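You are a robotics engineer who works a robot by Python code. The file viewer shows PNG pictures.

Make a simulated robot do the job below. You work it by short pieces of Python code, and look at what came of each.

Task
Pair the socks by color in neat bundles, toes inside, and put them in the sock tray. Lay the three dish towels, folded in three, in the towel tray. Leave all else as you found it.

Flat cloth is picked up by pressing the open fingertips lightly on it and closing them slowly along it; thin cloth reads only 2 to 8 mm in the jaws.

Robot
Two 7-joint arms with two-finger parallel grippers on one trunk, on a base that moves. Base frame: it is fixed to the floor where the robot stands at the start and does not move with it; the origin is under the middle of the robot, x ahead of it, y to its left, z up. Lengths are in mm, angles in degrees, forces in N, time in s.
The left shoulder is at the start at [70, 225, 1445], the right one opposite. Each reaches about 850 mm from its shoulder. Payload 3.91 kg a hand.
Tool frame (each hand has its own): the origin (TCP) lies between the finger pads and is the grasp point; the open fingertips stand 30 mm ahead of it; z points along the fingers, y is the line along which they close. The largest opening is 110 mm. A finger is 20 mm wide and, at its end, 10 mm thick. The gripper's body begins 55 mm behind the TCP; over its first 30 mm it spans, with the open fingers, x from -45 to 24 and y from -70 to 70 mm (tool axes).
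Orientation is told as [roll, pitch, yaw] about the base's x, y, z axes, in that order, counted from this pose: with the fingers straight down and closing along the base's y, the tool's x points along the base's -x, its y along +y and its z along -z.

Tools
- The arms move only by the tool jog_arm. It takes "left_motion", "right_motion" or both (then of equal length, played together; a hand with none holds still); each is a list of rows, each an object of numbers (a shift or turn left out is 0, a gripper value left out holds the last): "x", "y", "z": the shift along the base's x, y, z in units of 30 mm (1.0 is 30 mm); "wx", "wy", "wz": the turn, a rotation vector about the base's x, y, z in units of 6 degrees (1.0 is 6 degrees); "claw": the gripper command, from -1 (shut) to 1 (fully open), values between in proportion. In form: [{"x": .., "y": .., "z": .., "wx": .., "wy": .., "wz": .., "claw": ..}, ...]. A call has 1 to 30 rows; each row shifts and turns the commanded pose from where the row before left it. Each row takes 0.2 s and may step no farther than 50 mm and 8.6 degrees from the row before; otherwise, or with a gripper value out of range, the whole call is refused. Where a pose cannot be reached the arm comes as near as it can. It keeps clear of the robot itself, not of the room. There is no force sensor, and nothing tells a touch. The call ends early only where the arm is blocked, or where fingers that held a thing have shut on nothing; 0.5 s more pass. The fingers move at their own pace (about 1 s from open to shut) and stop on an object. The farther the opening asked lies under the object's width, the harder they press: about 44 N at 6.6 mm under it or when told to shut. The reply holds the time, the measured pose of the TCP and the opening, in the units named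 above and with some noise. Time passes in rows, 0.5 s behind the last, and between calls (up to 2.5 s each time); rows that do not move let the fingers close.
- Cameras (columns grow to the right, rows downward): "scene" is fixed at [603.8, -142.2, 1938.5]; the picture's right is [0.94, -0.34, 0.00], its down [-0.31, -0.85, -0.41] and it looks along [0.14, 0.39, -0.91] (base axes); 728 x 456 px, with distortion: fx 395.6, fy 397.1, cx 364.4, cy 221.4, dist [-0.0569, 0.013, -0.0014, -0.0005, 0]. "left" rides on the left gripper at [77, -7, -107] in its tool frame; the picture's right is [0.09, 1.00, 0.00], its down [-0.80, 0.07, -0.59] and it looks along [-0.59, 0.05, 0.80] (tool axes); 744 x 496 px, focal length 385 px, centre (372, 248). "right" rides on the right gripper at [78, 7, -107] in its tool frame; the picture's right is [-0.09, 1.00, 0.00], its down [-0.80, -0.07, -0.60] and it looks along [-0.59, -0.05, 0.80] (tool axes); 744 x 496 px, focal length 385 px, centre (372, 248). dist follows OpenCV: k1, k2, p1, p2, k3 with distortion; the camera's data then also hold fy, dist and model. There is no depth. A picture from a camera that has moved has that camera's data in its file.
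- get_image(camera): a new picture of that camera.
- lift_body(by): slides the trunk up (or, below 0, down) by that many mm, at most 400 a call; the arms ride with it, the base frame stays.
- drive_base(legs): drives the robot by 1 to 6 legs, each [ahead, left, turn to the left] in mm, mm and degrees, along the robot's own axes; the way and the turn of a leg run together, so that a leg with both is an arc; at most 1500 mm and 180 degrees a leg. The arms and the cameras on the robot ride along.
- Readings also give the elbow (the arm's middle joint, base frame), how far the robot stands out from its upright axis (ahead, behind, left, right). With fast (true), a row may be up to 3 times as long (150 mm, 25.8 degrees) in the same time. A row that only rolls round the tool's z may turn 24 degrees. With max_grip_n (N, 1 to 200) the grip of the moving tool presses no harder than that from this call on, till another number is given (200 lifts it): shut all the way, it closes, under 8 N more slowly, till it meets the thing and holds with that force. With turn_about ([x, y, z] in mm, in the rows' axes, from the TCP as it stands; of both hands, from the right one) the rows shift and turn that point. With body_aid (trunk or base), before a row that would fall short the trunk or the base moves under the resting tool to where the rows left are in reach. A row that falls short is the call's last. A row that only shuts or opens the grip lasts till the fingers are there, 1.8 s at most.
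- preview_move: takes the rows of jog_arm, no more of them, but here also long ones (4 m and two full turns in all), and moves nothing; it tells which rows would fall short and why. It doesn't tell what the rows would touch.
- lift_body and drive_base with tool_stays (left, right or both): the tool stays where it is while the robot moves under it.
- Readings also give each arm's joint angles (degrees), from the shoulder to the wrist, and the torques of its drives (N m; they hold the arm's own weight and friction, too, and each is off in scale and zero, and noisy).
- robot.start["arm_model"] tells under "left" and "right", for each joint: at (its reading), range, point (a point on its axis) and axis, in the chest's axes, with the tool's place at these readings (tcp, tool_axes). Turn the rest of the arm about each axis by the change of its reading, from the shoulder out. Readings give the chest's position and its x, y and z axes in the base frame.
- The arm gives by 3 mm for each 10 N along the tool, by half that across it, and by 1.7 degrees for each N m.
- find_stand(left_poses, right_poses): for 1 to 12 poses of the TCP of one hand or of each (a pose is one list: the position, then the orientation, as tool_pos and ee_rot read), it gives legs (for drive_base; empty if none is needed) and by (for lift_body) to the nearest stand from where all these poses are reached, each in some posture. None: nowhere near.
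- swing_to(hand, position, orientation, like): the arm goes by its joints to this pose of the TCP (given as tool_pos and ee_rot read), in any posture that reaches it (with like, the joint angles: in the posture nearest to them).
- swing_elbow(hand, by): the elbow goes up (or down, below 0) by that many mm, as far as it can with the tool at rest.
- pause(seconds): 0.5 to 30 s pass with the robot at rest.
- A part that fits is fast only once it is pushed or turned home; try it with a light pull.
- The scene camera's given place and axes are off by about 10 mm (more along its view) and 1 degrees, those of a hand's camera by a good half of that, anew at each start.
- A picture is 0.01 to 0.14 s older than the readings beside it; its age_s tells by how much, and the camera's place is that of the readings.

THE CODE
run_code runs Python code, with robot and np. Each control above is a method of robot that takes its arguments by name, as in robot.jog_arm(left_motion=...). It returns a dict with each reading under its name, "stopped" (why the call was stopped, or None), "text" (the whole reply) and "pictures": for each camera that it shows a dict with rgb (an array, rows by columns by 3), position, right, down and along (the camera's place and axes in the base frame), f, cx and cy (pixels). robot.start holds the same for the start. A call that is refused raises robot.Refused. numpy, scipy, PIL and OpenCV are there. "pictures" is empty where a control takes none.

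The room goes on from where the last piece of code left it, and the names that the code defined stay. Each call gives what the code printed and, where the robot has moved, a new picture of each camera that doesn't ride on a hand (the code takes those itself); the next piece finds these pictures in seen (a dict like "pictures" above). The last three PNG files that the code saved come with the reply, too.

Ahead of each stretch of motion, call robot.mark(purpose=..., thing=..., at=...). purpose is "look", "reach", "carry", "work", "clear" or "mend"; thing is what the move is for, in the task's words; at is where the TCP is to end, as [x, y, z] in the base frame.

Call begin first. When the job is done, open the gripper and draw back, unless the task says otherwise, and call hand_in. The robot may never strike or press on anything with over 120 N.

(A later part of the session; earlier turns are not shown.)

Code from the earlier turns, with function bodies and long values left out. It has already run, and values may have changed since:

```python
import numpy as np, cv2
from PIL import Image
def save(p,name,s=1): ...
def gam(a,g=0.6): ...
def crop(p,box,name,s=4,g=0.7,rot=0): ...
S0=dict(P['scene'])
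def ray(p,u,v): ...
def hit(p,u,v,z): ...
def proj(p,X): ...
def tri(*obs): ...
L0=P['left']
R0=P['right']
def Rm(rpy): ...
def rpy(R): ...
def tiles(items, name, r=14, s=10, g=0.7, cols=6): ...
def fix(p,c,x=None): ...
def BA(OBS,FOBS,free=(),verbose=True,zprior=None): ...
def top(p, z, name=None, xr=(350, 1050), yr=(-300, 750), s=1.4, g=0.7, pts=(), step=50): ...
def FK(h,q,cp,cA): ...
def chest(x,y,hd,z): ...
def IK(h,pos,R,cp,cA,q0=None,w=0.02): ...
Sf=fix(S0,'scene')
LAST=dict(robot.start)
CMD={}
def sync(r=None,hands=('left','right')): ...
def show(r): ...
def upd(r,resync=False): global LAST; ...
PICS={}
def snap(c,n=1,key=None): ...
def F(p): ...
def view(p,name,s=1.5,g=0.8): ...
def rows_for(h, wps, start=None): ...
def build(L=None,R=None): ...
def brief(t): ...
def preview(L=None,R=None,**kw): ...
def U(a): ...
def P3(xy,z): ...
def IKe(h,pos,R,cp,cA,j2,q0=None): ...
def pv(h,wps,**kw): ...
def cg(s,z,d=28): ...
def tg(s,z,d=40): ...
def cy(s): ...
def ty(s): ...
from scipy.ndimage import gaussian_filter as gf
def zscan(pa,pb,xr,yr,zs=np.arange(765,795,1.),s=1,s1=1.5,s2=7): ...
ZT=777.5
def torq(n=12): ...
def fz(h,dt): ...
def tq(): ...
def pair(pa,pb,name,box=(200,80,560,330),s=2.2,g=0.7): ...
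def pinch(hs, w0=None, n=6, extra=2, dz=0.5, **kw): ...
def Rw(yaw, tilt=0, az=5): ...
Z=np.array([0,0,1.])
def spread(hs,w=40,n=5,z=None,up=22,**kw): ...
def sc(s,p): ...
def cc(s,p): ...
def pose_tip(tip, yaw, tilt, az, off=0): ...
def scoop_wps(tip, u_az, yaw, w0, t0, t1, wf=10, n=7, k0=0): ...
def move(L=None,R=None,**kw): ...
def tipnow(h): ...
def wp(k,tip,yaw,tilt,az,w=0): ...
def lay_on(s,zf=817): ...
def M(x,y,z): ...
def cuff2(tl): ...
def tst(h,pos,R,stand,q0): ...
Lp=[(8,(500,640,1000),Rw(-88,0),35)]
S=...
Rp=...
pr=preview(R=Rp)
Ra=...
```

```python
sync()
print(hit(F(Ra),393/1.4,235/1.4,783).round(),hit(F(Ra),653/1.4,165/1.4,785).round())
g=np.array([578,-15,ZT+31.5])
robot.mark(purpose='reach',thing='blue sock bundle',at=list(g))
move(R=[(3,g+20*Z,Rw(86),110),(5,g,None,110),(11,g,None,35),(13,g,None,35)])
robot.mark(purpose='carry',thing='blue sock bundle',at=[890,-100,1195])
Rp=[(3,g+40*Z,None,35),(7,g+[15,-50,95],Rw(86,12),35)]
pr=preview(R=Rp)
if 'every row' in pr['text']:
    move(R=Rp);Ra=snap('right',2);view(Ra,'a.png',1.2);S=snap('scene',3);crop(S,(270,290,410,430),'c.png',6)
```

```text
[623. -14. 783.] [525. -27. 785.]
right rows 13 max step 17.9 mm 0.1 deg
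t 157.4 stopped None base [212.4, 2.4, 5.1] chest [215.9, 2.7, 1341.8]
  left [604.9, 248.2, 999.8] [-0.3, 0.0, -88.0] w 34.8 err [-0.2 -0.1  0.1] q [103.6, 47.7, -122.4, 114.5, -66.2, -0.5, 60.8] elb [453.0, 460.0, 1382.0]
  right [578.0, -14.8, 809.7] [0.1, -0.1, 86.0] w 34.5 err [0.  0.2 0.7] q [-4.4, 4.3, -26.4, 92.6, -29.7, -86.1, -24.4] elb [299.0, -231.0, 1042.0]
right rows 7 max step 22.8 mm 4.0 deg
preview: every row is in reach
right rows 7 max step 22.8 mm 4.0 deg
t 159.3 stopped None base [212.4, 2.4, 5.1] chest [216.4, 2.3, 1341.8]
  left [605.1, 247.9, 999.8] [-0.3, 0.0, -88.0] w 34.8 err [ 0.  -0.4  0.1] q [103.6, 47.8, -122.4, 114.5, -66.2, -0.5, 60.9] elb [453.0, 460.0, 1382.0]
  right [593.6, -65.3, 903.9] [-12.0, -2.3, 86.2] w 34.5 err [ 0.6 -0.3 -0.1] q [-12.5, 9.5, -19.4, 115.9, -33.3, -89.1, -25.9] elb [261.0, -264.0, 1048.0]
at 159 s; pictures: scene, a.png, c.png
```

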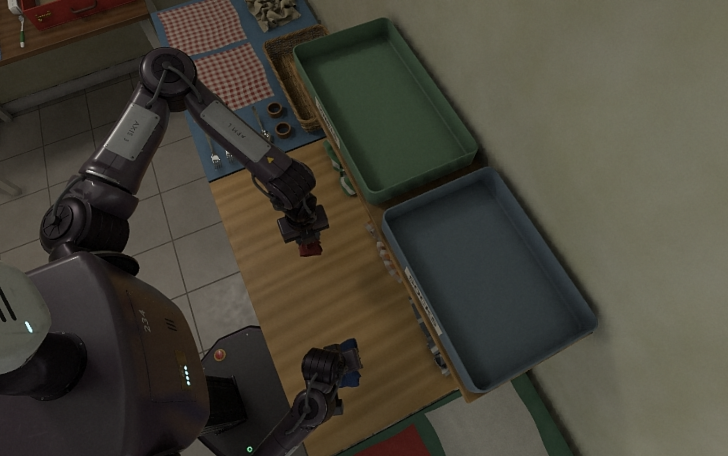

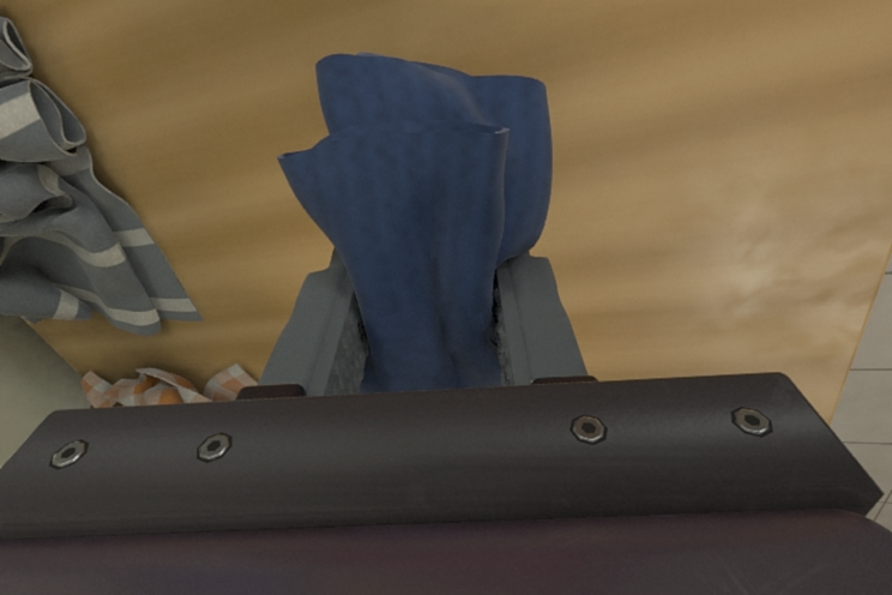

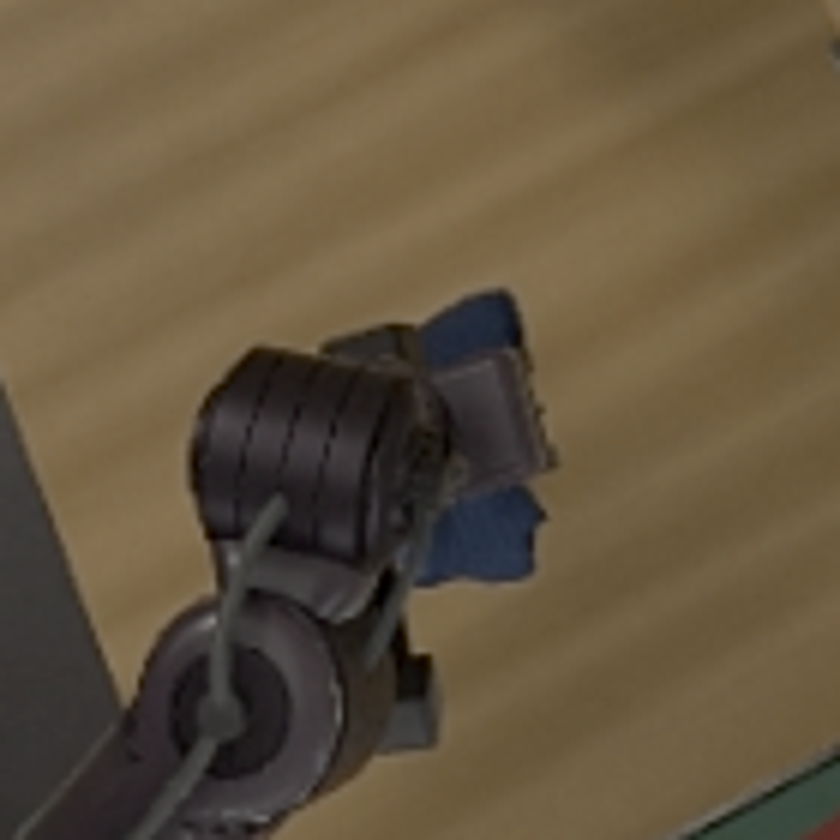

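```python
r=upd(robot.lift_body(by=100),True)
Lp=[(10,(655,185,1310),Rw(-86,14),35)];Rp=[(5,(660,-90,1150),Rw(88,26),35),(10,(695,-100,1310),Rw(90,38),35)]
La=snap('left',2,'tw_l6');Ra=snap('right',2,'tw_r6');view(La,'a.png',1.4);view(Ra,'b.png',1.4)
pr=preview(L=Lp,R=Rp)
```

```text
t 161.0 stopped None base [212.4, 2.4, 5.1] chest [217.2, 2.4, 1442.0]
  left [605.7, 248.0, 1099.0] [-0.4, 0.0, -88.0] w 34.8 err [0. 0. 0.] q [103.5, 47.7, -122.4, 114.4, -66.1, -0.6, 60.8] elb [453.0, 460.0, 1482.0]
  right [593.6, -65.5, 1002.8] [-12.0, -2.2, 86.2] w 34.5 err [0. 0. 0.] q [-12.4, 9.7, -19.3, 115.7, -34.7, -89.0, -24.5] elb [261.0, -264.0, 1148.0]
left rows 10 max step 28.5 mm 1.8 deg
right rows 10 max step 38.5 mm 3.3 deg
preview: every row is in reach
at 161 s; pictures: scene, a.png, b.png
```

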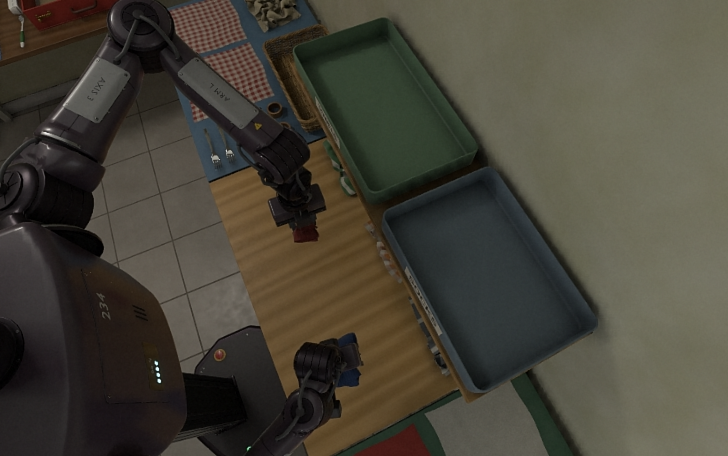

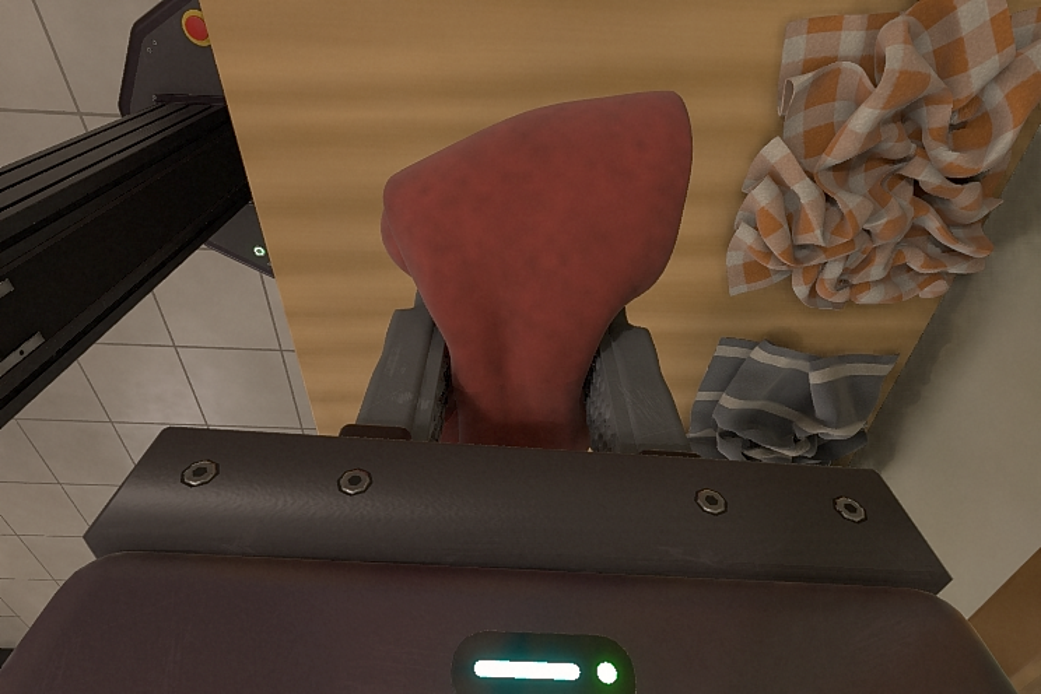

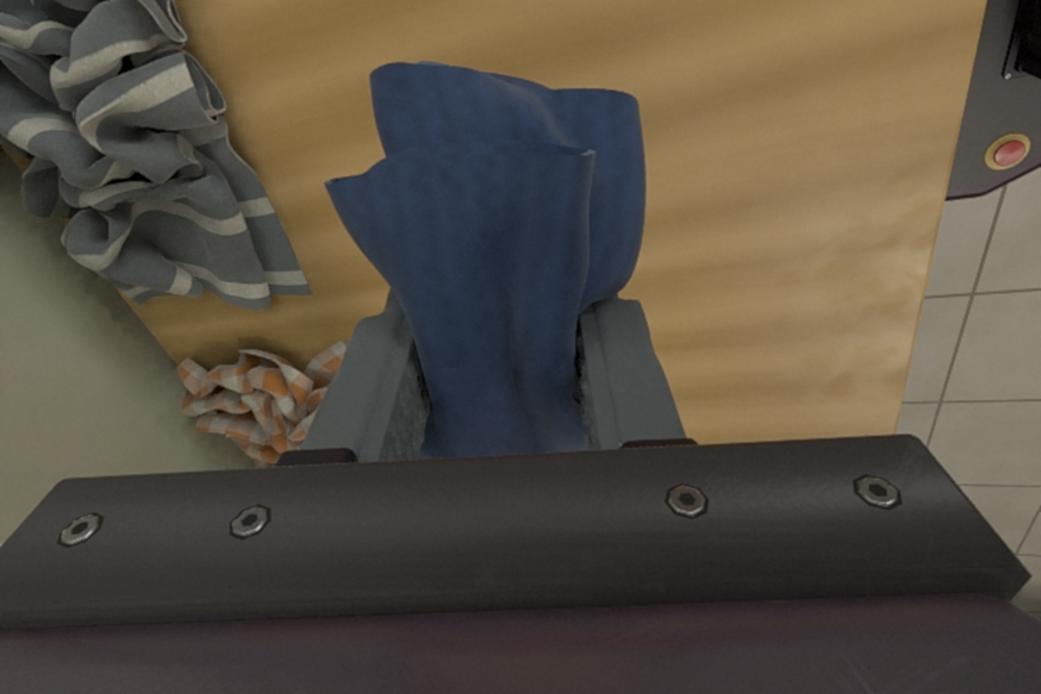

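```python
for z in(1050,1100,1125,1150,1170):
    print(z,[hit(F(La),u/1.4,v/1.4,z).round()[:2] for u,v in((958,632),(1041,545),(1041,632),(1000,662))],'scene',[hit(Sf,u/2.5,v/2.5,z).round()[:2] for u,v in((1168,1006),(900,490))])
Lp=[(10,(645,185,1310),Rw(-86,14),35)];Rp=[(5,(650,-90,1150),Rw(88,26),35),(10,(690,-100,1310),Rw(90,38),35)]
pr=preview(L=Lp,R=Rp)
if 'every row' in pr['text']:
    move(L=Lp,R=Rp)
    Lb=snap('left',3,'tr_l');Rb=snap('right',3,'tr_r');view(Lb,'a.png',1.5);view(Rb,'b.png',1.5)
```

```text
1050 [array([897.,  39.]), array([885., 126.]), array([946.,  45.]), array([947.,   6.])] scene [array([ 806., -233.]), array([758., 283.])]
1100 [array([802., 130.]), array([794., 190.]), array([836., 135.]), array([837., 108.])] scene [array([ 794., -228.]), array([749., 258.])]
1125 [array([755., 176.]), array([749., 222.]), array([781., 180.]), array([782., 159.])] scene [array([ 789., -225.]), array([745., 246.])]
1150 [array([708., 222.]), array([704., 254.]), array([727., 224.]), array([727., 210.])] scene [array([ 783., -222.]), array([740., 234.])]
1170 [array([670., 258.]), array([668., 280.]), array([683., 260.]), array([683., 250.])] scene [array([ 779., -220.]), array([737., 224.])]
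left rows 10 max step 28.3 mm 1.8 deg
right rows 10 max step 38.8 mm 3.3 deg
preview: every row is in reach
left rows 10 max step 28.3 mm 1.8 deg
right rows 10 max step 38.8 mm 3.3 deg
t 163.6 stopped None base [212.4, 2.4, 5.1] chest [217.6, 2.1, 1441.6]
  left [645.1, 184.0, 1311.1] [14.1, 0.2, -85.9] w 34.8 err [ 0.1 -1.   1.1] q [135.1, 38.9, -115.7, 121.3, -73.0, 17.3, 78.5] elb [424.0, 421.0, 1609.0]
  right [689.7, -99.7, 1310.5] [-37.7, -2.7, 90.8] w 34.2 err [-0.3  0.3  0.5] q [14.9, -4.7, -10.7, 136.2, -20.9, -115.7, -57.8] elb [396.0, -180.0, 1158.0]
at 164 s; pictures: scene, a.png, b.png
```

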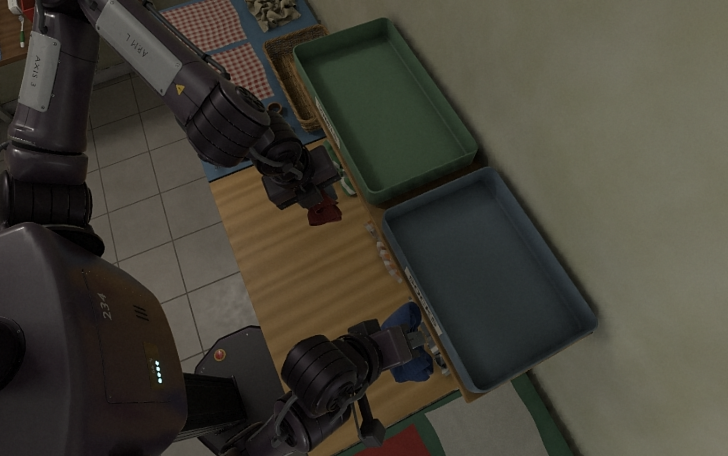

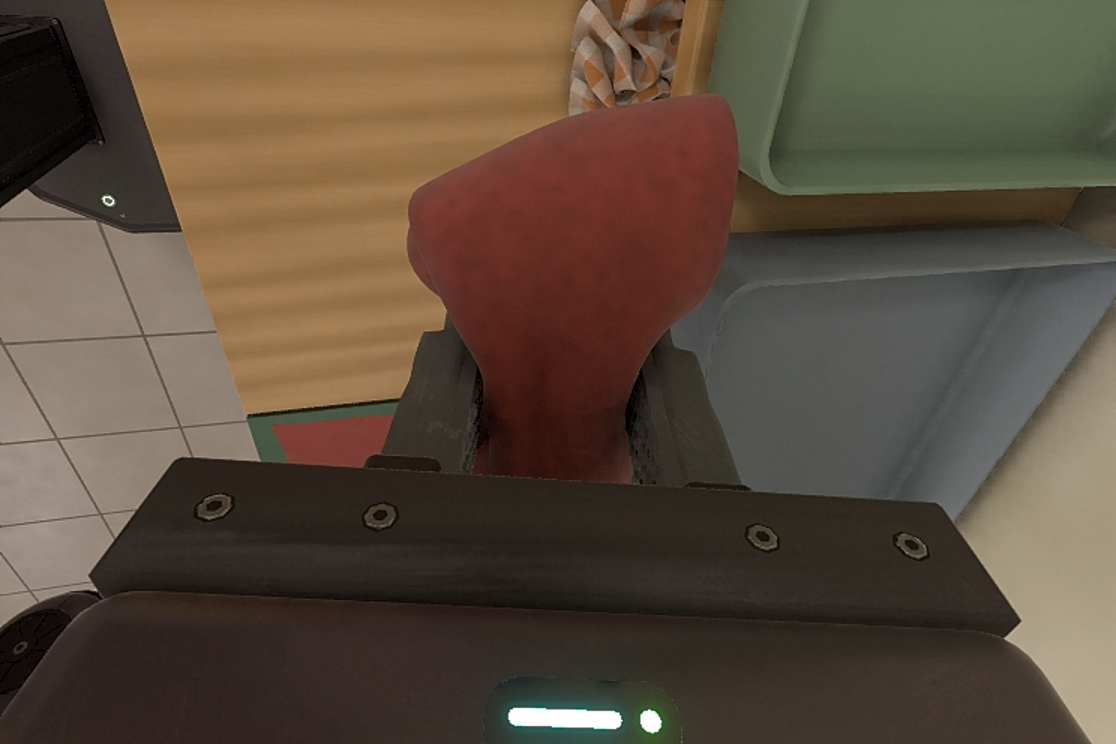

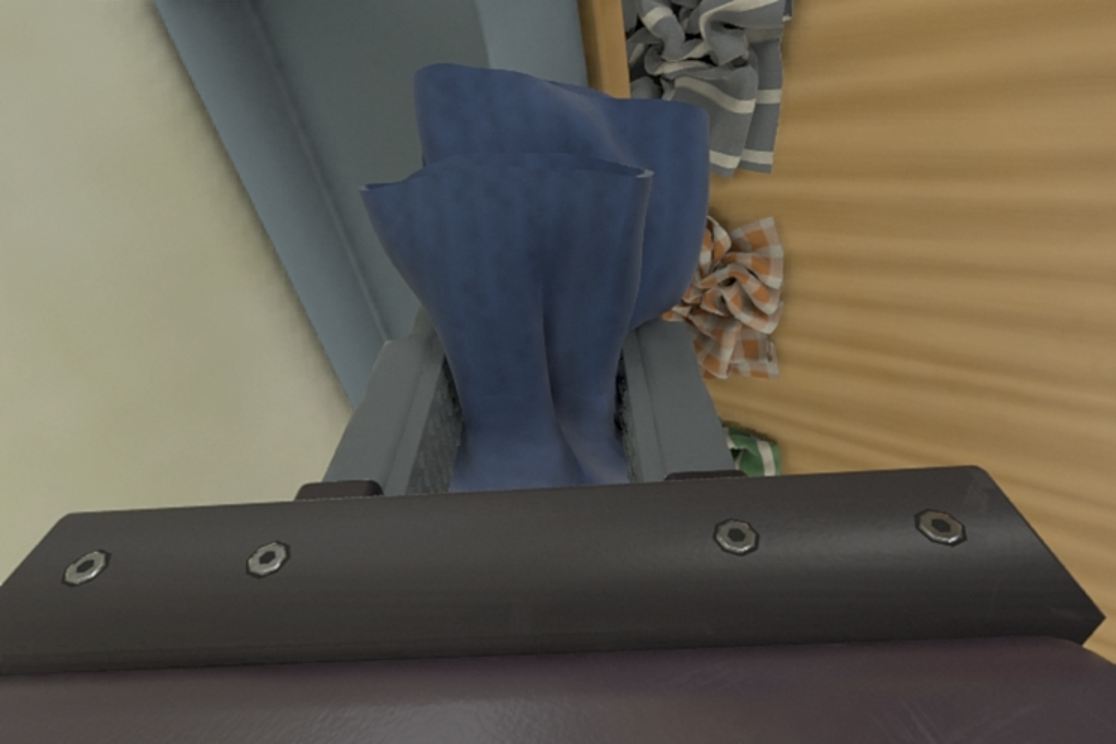

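```python
print(tri((F(Lb),730/1.5,296/1.5),(Sf,963/2.5,532/2.5)))
print(tri((F(Lb),770/1.5,183/1.5),(Sf,920/2.5,475/2.5)))
for z in(1190,1205,1220):
    print(z,'back rim R',[hit(F(Rb),u/1.5,v/1.5,z).round()[:2] for u,v in((153,0),(352,408))],'scene',[hit(Sf,u/2.5,v/2.5,z).round()[:2] for u,v in((1240,428),(1492,790))])
for z in(1135,1145,1155):
    print(z,'shelf top edge',[hit(F(Lb),u/1.5,v/1.5,z).round()[:2] for u,v in((700,0),(690,90))],[hit(F(Rb),u/1.5,v/1.5,z).round()[:2] for u,v in((593,0),(603,90))],'scene',[hit(Sf,u/2.5,v/2.5,z).round()[:2] for u,v in((1172,1003),(903,490))])
def plane_view(p,o,a,b,W,H,s):
    i,j=np.meshgrid(np.arange(W*s)/s,np.arange(H*s)/s);Q=np.array(o)+i[...,None]*np.array(a)+j[...,None]*np.array(b)
    uv=proj(p,Q).astype(np.float32);return cv2.remap(gam(p['rgb'],0.7),uv[...,0],uv[...,1],cv2.INTER_CUBIC)
Image.fromarray(plane_view(Sf,(722,660,1225),np.r_[U(-84.7),0],(0,0,-1),900,110,2)).save('a.png')
top(Sf,1205,'b.png',xr=(650,1100),yr=(-280,720),s=1.6)
```

```text
(array([ 763.8,  153.2, 1207.1]), [1.6, 1.6])
(array([ 749.5,  208.8, 1219.7]), [2.0, 2.0])
1190 back rim R [array([1110., -156.]), array([1078.,  193.])] scene [array([1030.,  173.]), array([1068., -171.])]
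1205 back rim R [array([1072., -158.]), array([1042.,  164.])] scene [array([1022.,  167.]), array([1058., -170.])]
1220 back rim R [array([1033., -159.]), array([1006.,  135.])] scene [array([1013.,  160.]), array([1049., -170.])]
1135 shelf top edge [array([744., 263.]), array([751., 227.])] [array([ 795., -144.]), array([ 792., -108.])] scene [array([ 790., -223.]), array([745., 240.])]
1145 shelf top edge [array([739., 263.]), array([746., 228.])] [array([ 788., -146.]), array([ 785., -111.])] scene [array([ 788., -222.]), array([744., 235.])]
1155 shelf top edge [array([734., 263.]), array([741., 229.])] [array([ 781., -147.]), array([ 778., -113.])] scene [array([ 786., -221.]), array([742., 231.])]
at 164 s; pictures: a.png, b.png
```

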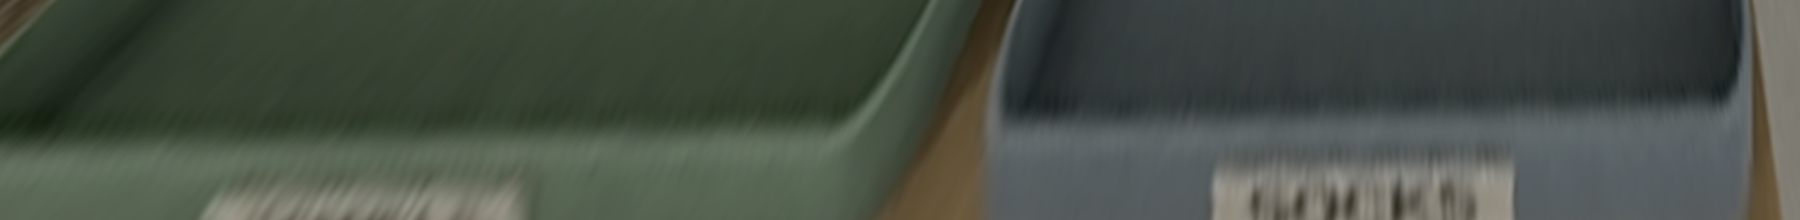

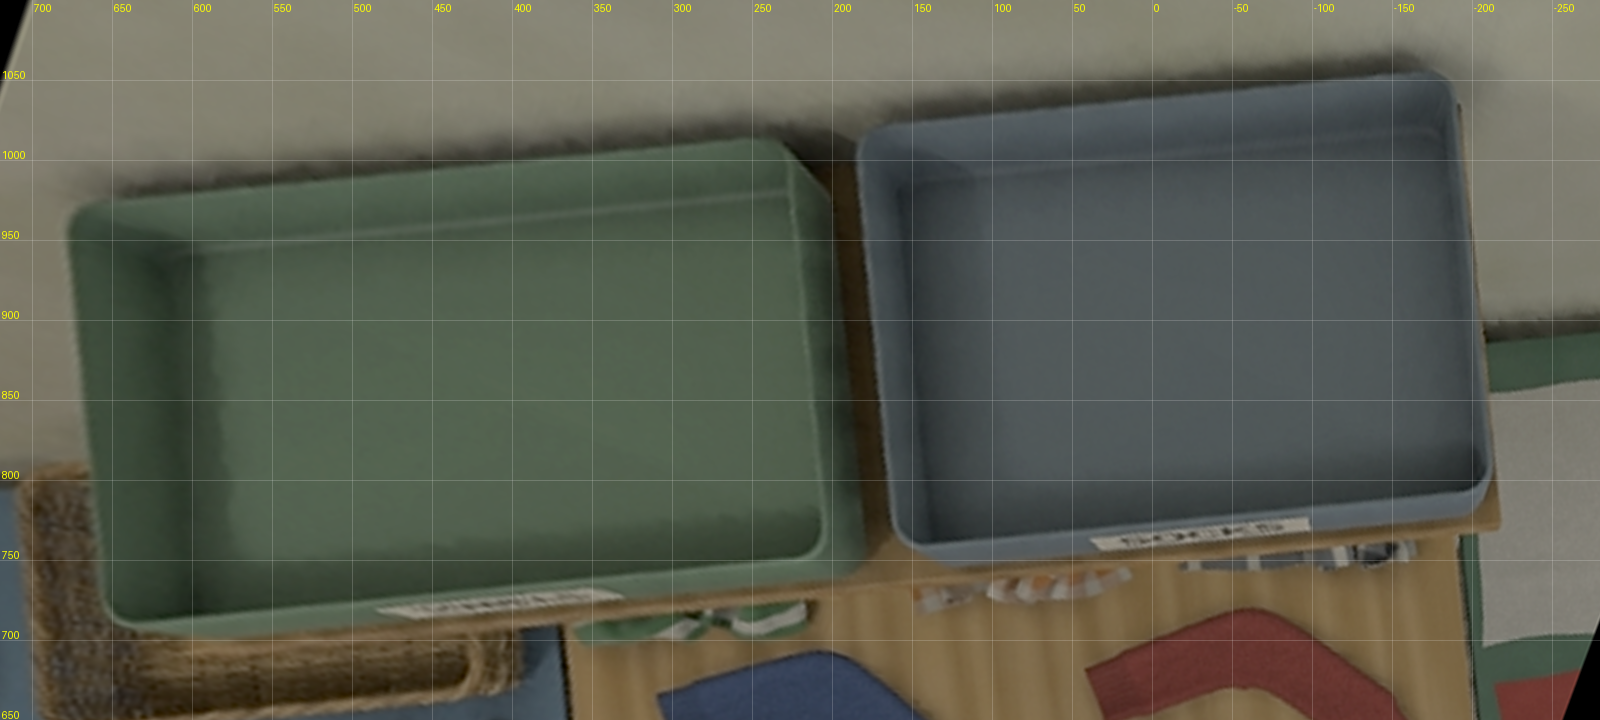

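```python
for tl,tr_ in((0,0),(6,0),(10,4),(15,8)):
    Lp=[wp(6,(815,120,1285),-85,14,5,35),wp(9,(868,88,1235),-85,(tl+14)/2,5,35),wp(13,(878,82,1160),-85,tl,5,35)]
    Rp=[wp(6,(850,-100,1290),93,26,5,35),wp(9,(893,-100,1235),95,12,5,35),wp(13,(900,-100,1160),95,tr_,5,35)]
    pr=preview(L=Lp,R=Rp)
    if 'every row' in pr['text']:
        print(tl,tr_);robot.mark(purpose='carry',thing='sock bundles',at=[900,-100,1190]);move(L=Lp,R=Rp)
        Lb=snap('left',3);Rb=snap('right',3);view(Lb,'a.png',1.2);view(Rb,'b.png',1.2);break
```

```text
left rows 13 max step 34.9 mm 2.8 deg
right rows 13 max step 29.3 mm 5.3 deg
preview: left hand would fall short: row 11, 12, 13 (row 11: joint 3 at its end (1 is at the shoulder); short by 10.0 mm and 1.0 degrees; another posture of the arm reaches the last pose; with body_aid the robot looks for a place from which the rows are in reach)
left rows 13 max step 34.9 mm 1.6 deg
right rows 13 max step 29.3 mm 5.3 deg
preview: every row is in reach
6 0
left rows 13 max step 34.9 mm 1.6 deg
right rows 13 max step 29.3 mm 5.3 deg
t 167.5 stopped None base [212.4, 2.4, 5.1] chest [220.5, 1.4, 1441.8]
  left [874.9, 81.3, 1190.3] [6.2, 0.0, -85.1] w 34.8 err [ 0.  -0.4  0.5] q [101.4, -13.4, -135.5, 32.3, -65.1, 41.0, 52.9] elb [554.0, 174.0, 1485.0]
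  right [899.9, -97.8, 1190.9] [0.2, 0.1, 95.1] w 34.2 err [-0.1  2.2  0.9] q [54.7, -5.9, 1.2, 54.2, -13.5, -109.4, -73.1] elb [554.0, -163.0, 1286.0]
at 167 s; pictures: scene, a.png, b.png
```

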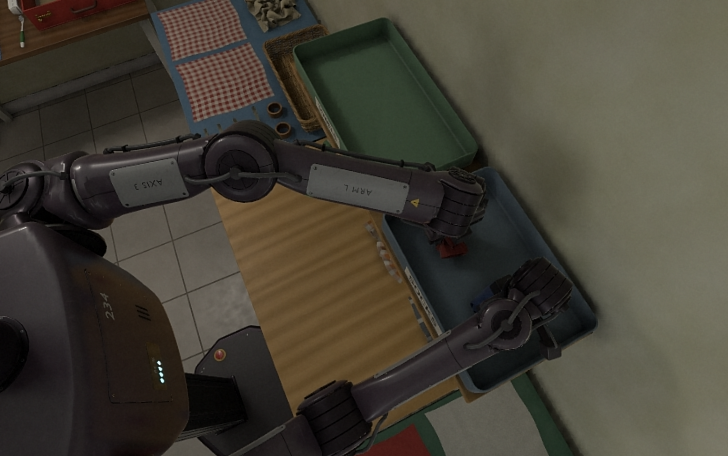

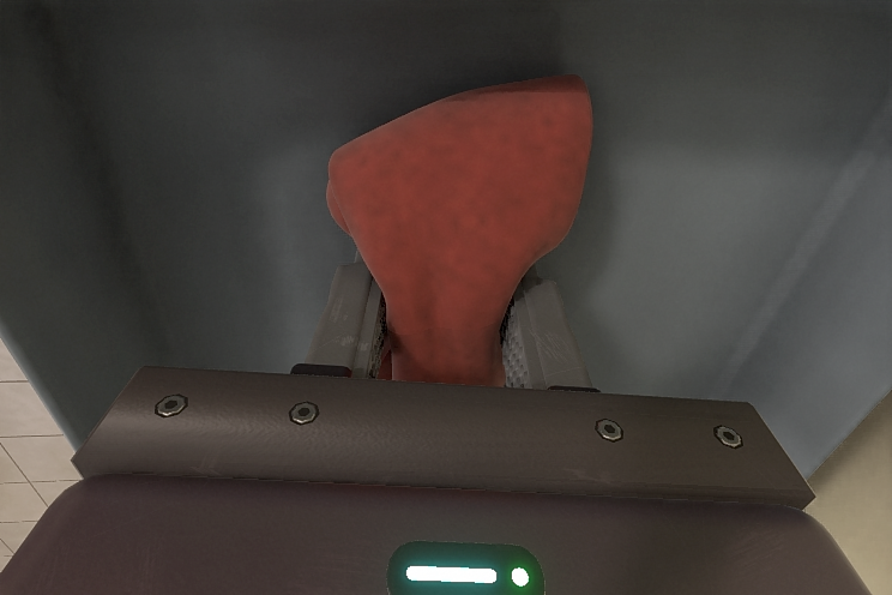

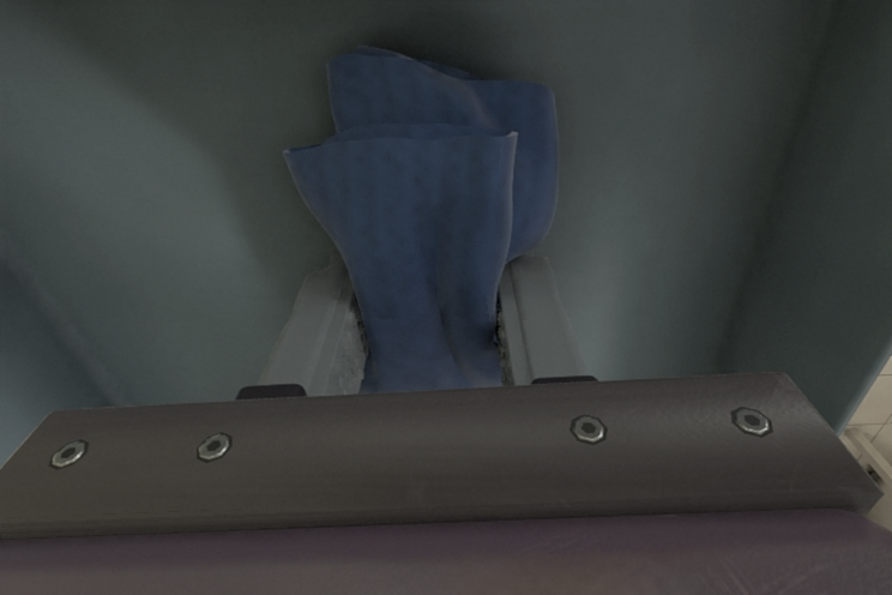

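```python
pl,prr=CMD['left'][0].copy(),CMD['right'][0].copy()
robot.mark(purpose='clear',thing='sock bundles',at=[880,-100,1290])
Lp=[(2,pl-6*Z,None,35),(7,pl-3*Z,None,96),(8,pl-2*Z,None,96),(13,pl+[-10,0,85],Rw(-85,12),96)]
Rp=[(2,prr-8*Z,None,35),(7,prr-7*Z,None,96),(8,prr-6*Z,None,96),(13,prr+[-5,0,85],Rw(95,13),96)]
pr=preview(L=Lp,R=Rp)
if 'every row' in pr['text']:
    move(L=Lp,R=Rp)
    Lb=snap('left',3);Rb=snap('right',3);view(Lb,'a.png',1.4,0.6);view(Rb,'b.png',1.4,0.6)
```

```text
left rows 13 max step 23.7 mm 1.6 deg
right rows 13 max step 24.6 mm 3.6 deg
preview: every row is in reach
left rows 13 max step 23.7 mm 1.6 deg
right rows 13 max step 24.6 mm 3.6 deg
t 172.4 stopped None base [212.4, 2.4, 5.1] chest [220.7, 0.9, 1442.1]
  left [865.1, 80.5, 1274.9] [12.2, 0.0, -85.3] w 96.0 err [ 0.2 -1.2  0.1] q [114.2, -4.6, -125.4, 50.4, -67.7, 31.8, 57.4] elb [541.0, 216.0, 1554.0]
  right [895.1, -98.7, 1275.9] [-12.8, -0.1, 95.1] w 96.3 err [0.1 1.3 0.9] q [52.2, -6.8, 0.9, 72.7, -15.3, -112.6, -72.1] elb [546.0, -159.0, 1275.0]
at 172 s; pictures: scene, a.png, b.png
```

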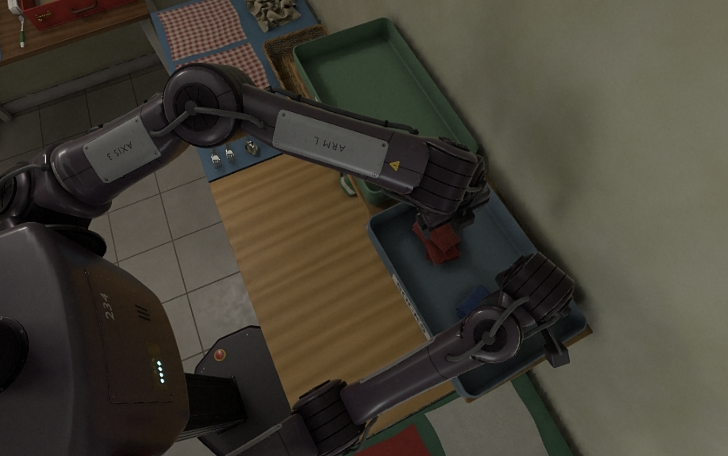

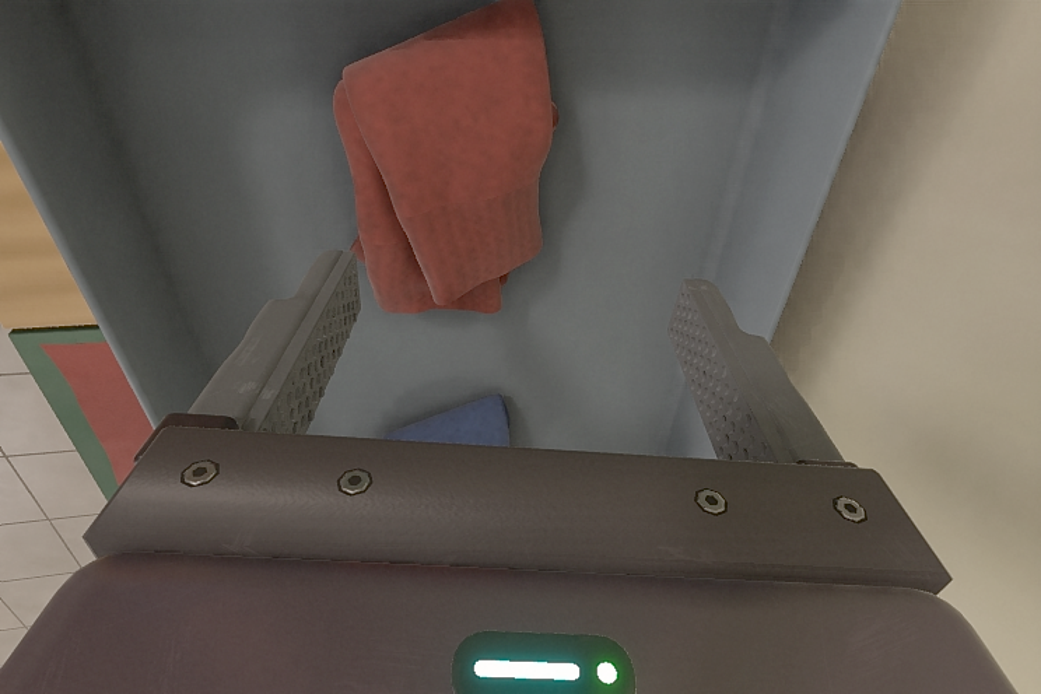

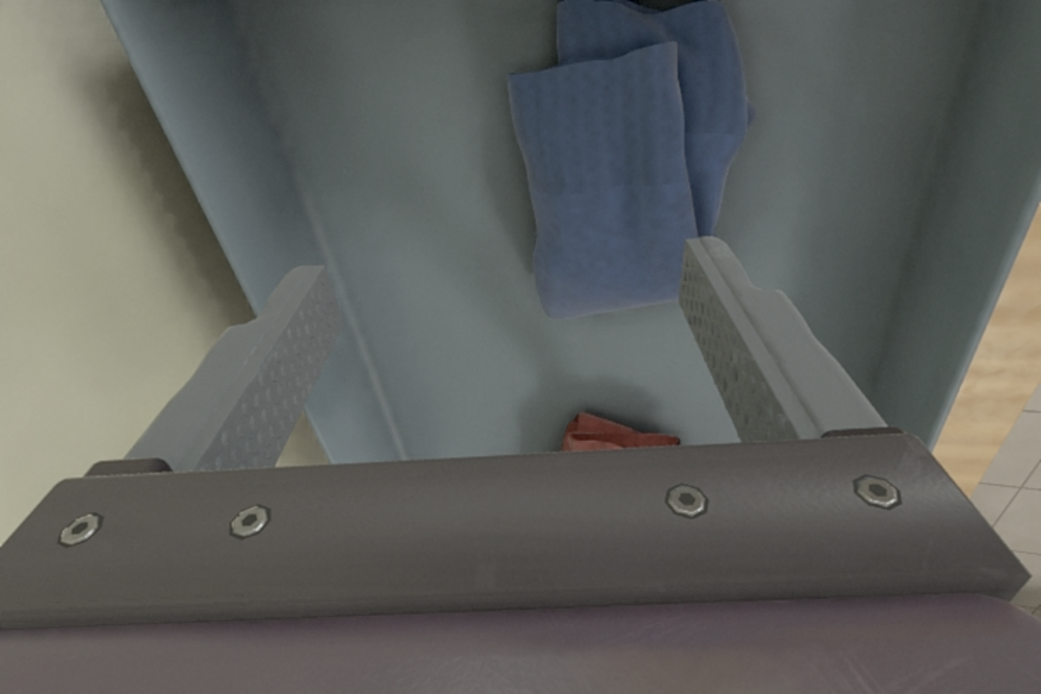

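```python
S=snap('scene',4)
a=top(Sf,1212,None,xr=(680,1100),yr=(-280,300),s=2);b=top(F(S),1212,'b.png',xr=(680,1100),yr=(-280,300),s=2,step=25)
top(Sf,1212,'a.png',xr=(680,1100),yr=(-280,300),s=2,step=25)
print(LAST['left_joint torques'],LAST['right_joint torques'])
```

```text
[19.26, 2.38, 4.72, -6.21, 0.12, -0.2, -0.01] [20.32, -1.43, -0.63, 7.75, 0.05, 0.12, -0.01]
at 172 s; pictures: b.png, a.png
```

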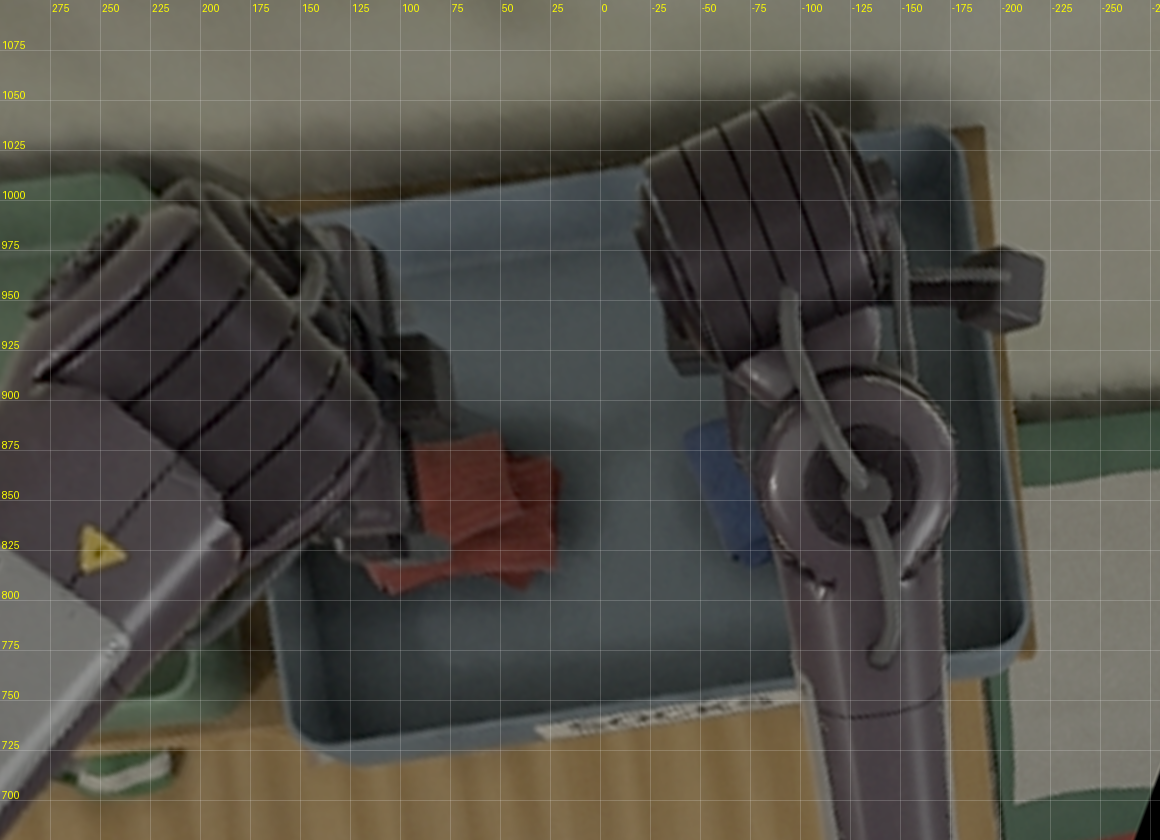

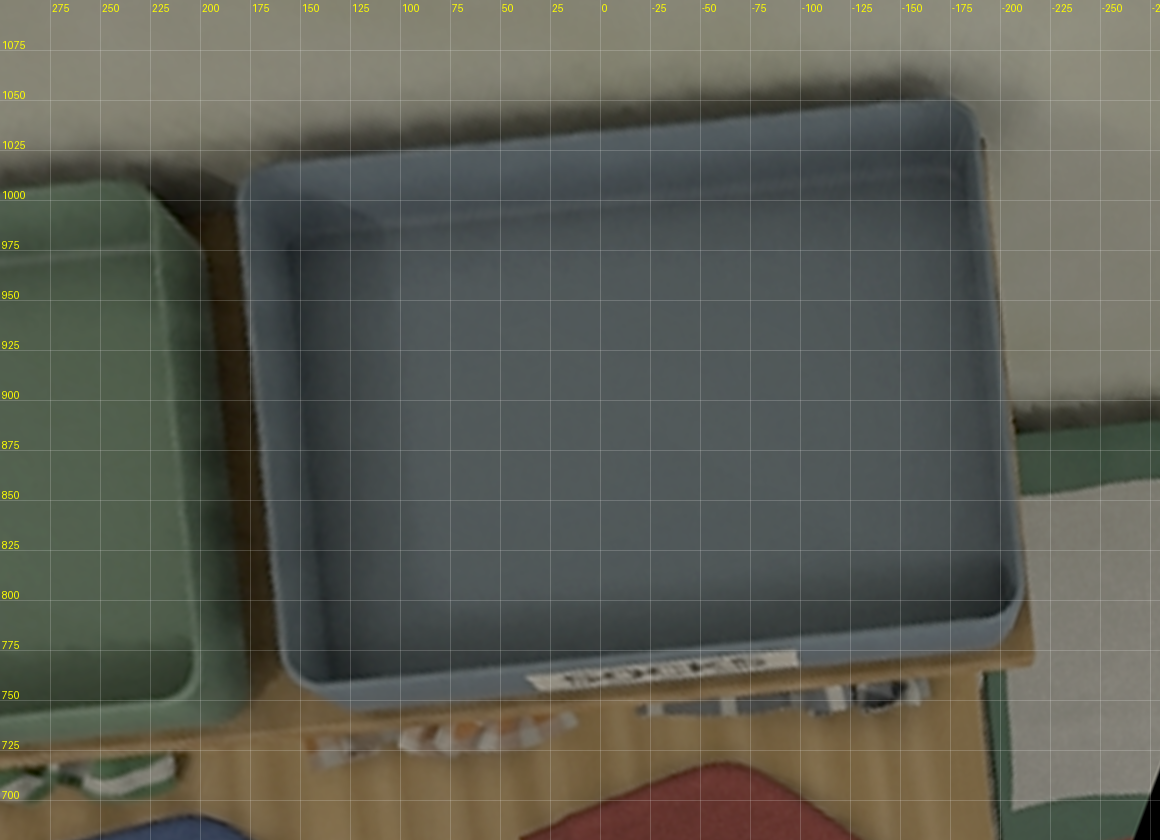

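```python
S0f=F(S0)
def rimline(p,ys,z=1212,x0=700,x1=830):
    out=[]
    for y in ys:
        xs=np.arange(x0,x1,0.5);uv=proj(p,np.c_[xs,np.full_like(xs,y),np.full_like(xs,z)]).astype(np.float32)
        a=cv2.remap(p['rgb'],uv[None,:,0],uv[None,:,1],cv2.INTER_LINEAR)[0].astype(float)
        blue=(a[:,2]>a[:,0]);g=np.gradient(gf(a.sum(1),2));g[~blue]=0;out.append(xs[g.argmin()])
    return np.array(out)
ys=[120,100,80,60,-180,-185]
print(rimline(S0f,ys),rimline(F(S),ys))
print(rimline(S0f,[120,60,-120,-170]))
```

```text
[762.5 764.5 766.5 768.5 794.  794. ] [730. 733. 736. 739. 774. 775.]
[762.5 768.5 787.  792.5]
at 172 s; pictures: none, as the robot has not moved
```

```python
sync()
robot.mark(purpose='mend',thing='push the sock tray back to its place',at=[740,100,1211])
Lp=[wp(5,(735,100,1258),-85,22,5,30),wp(8,(700,100,1222),-85,28,5,0),wp(11,(708,100,1186),-85,30,5,0),wp(17,(755,102,1185),-85,30,5,0)]
Rp=[wp(5,(775,-120,1262),95,30,5,30),wp(8,(738,-120,1222),95,32,5,0),wp(11,(744,-120,1186),95,30,5,0),wp(17,(777.5,-118,1185),95,30,5,0)]
pr=preview(L=Lp,R=Rp)
if 'every row' in pr['text']:
    move(L=Lp,R=Rp)
    S=snap('scene',4);top(F(S),1212,'b.png',xr=(680,1100),yr=(-280,300),s=2,step=25);print(rimline(F(S),[40,20,0,-20,-180]),rimline(S0f,[40,20,0,-20,-180]))
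```

```text
left rows 17 max step 35.2 mm 2.3 deg
right rows 17 max step 33.8 mm 4.5 deg
preview: every row is in reach
left rows 17 max step 35.2 mm 2.3 deg
right rows 17 max step 33.8 mm 4.5 deg
t 176.9 stopped None base [212.4, 2.4, 5.1] chest [218.1, 1.5, 1442.0]
  left [739.8, 101.4, 1211.8] [30.1, 0.1, -84.6] w 0.0 err [-0.3  0.7  0.8] q [116.8, 18.3, -119.4, 106.8, -61.6, -11.7, 86.6] elb [517.0, 332.0, 1564.0]
  right [761.5, -119.6, 1211.0] [-30.4, 0.2, 94.9] w 0.0 err [-1.1 -0.3  0. ] q [13.2, -2.5, -4.1, 118.3, -19.8, -101.8, -67.2] elb [389.0, -194.0, 1155.0]
[771.5 768.5 775.  777.5 794. ] [770.5 773.  774.5 772.  794. ]
at 177 s; pictures: scene, b.png
```

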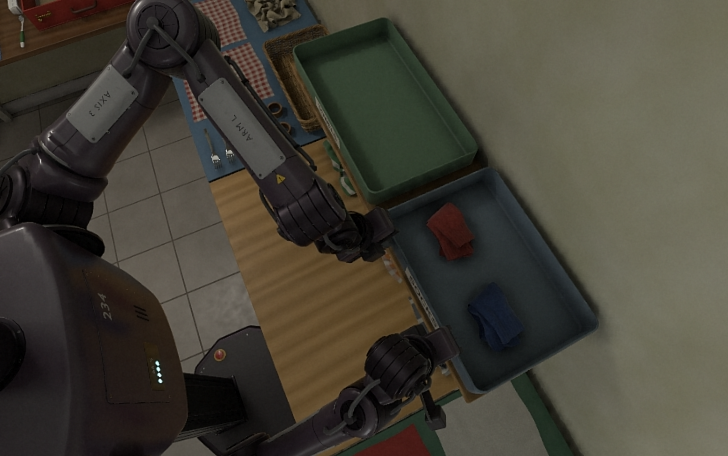

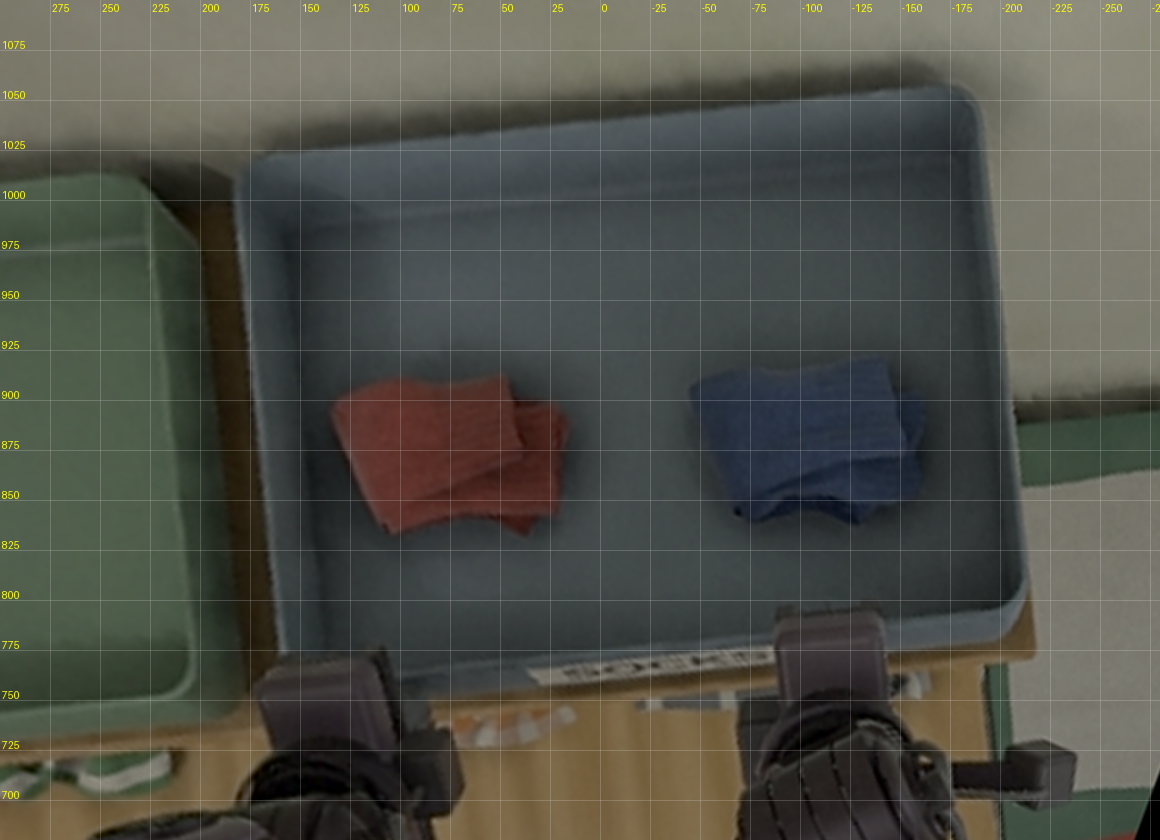

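```python
def multi(keys,name,z,xr,yr,s=2.2,cols=2,g=0.7):
    ims=[]
    for k in keys:
        p=PICS[k] if isinstance(k,str) else k
        top(F(p),z,'tmp.jpg',xr=xr,yr=yr,s=s,g=g);ims.append(np.array(Image.open('tmp.jpg')))
    while len(ims)%cols: ims.append(np.zeros_like(ims[0]))
    Image.fromarray(np.vstack([np.hstack(ims[i:i+cols]) for i in range(0,len(ims),cols)])).save(name)
multi(['tw_l6','tw_l5','tr_r','tw_l4'],'a.png',785,(760,1060),(60,380),s=2.4)
multi(['tw_r6','tw_r3','tw_l3','tr_r'],'b.png',785,(790,1090),(-230,90),s=2.4)
multi(['tw_l1','tw_l4','tw_l3','tw_r4'],'c.png',785,(720,1020),(370,690),s=2.4)
```

```text
at 177 s; pictures: a.png, b.png, c.png
```

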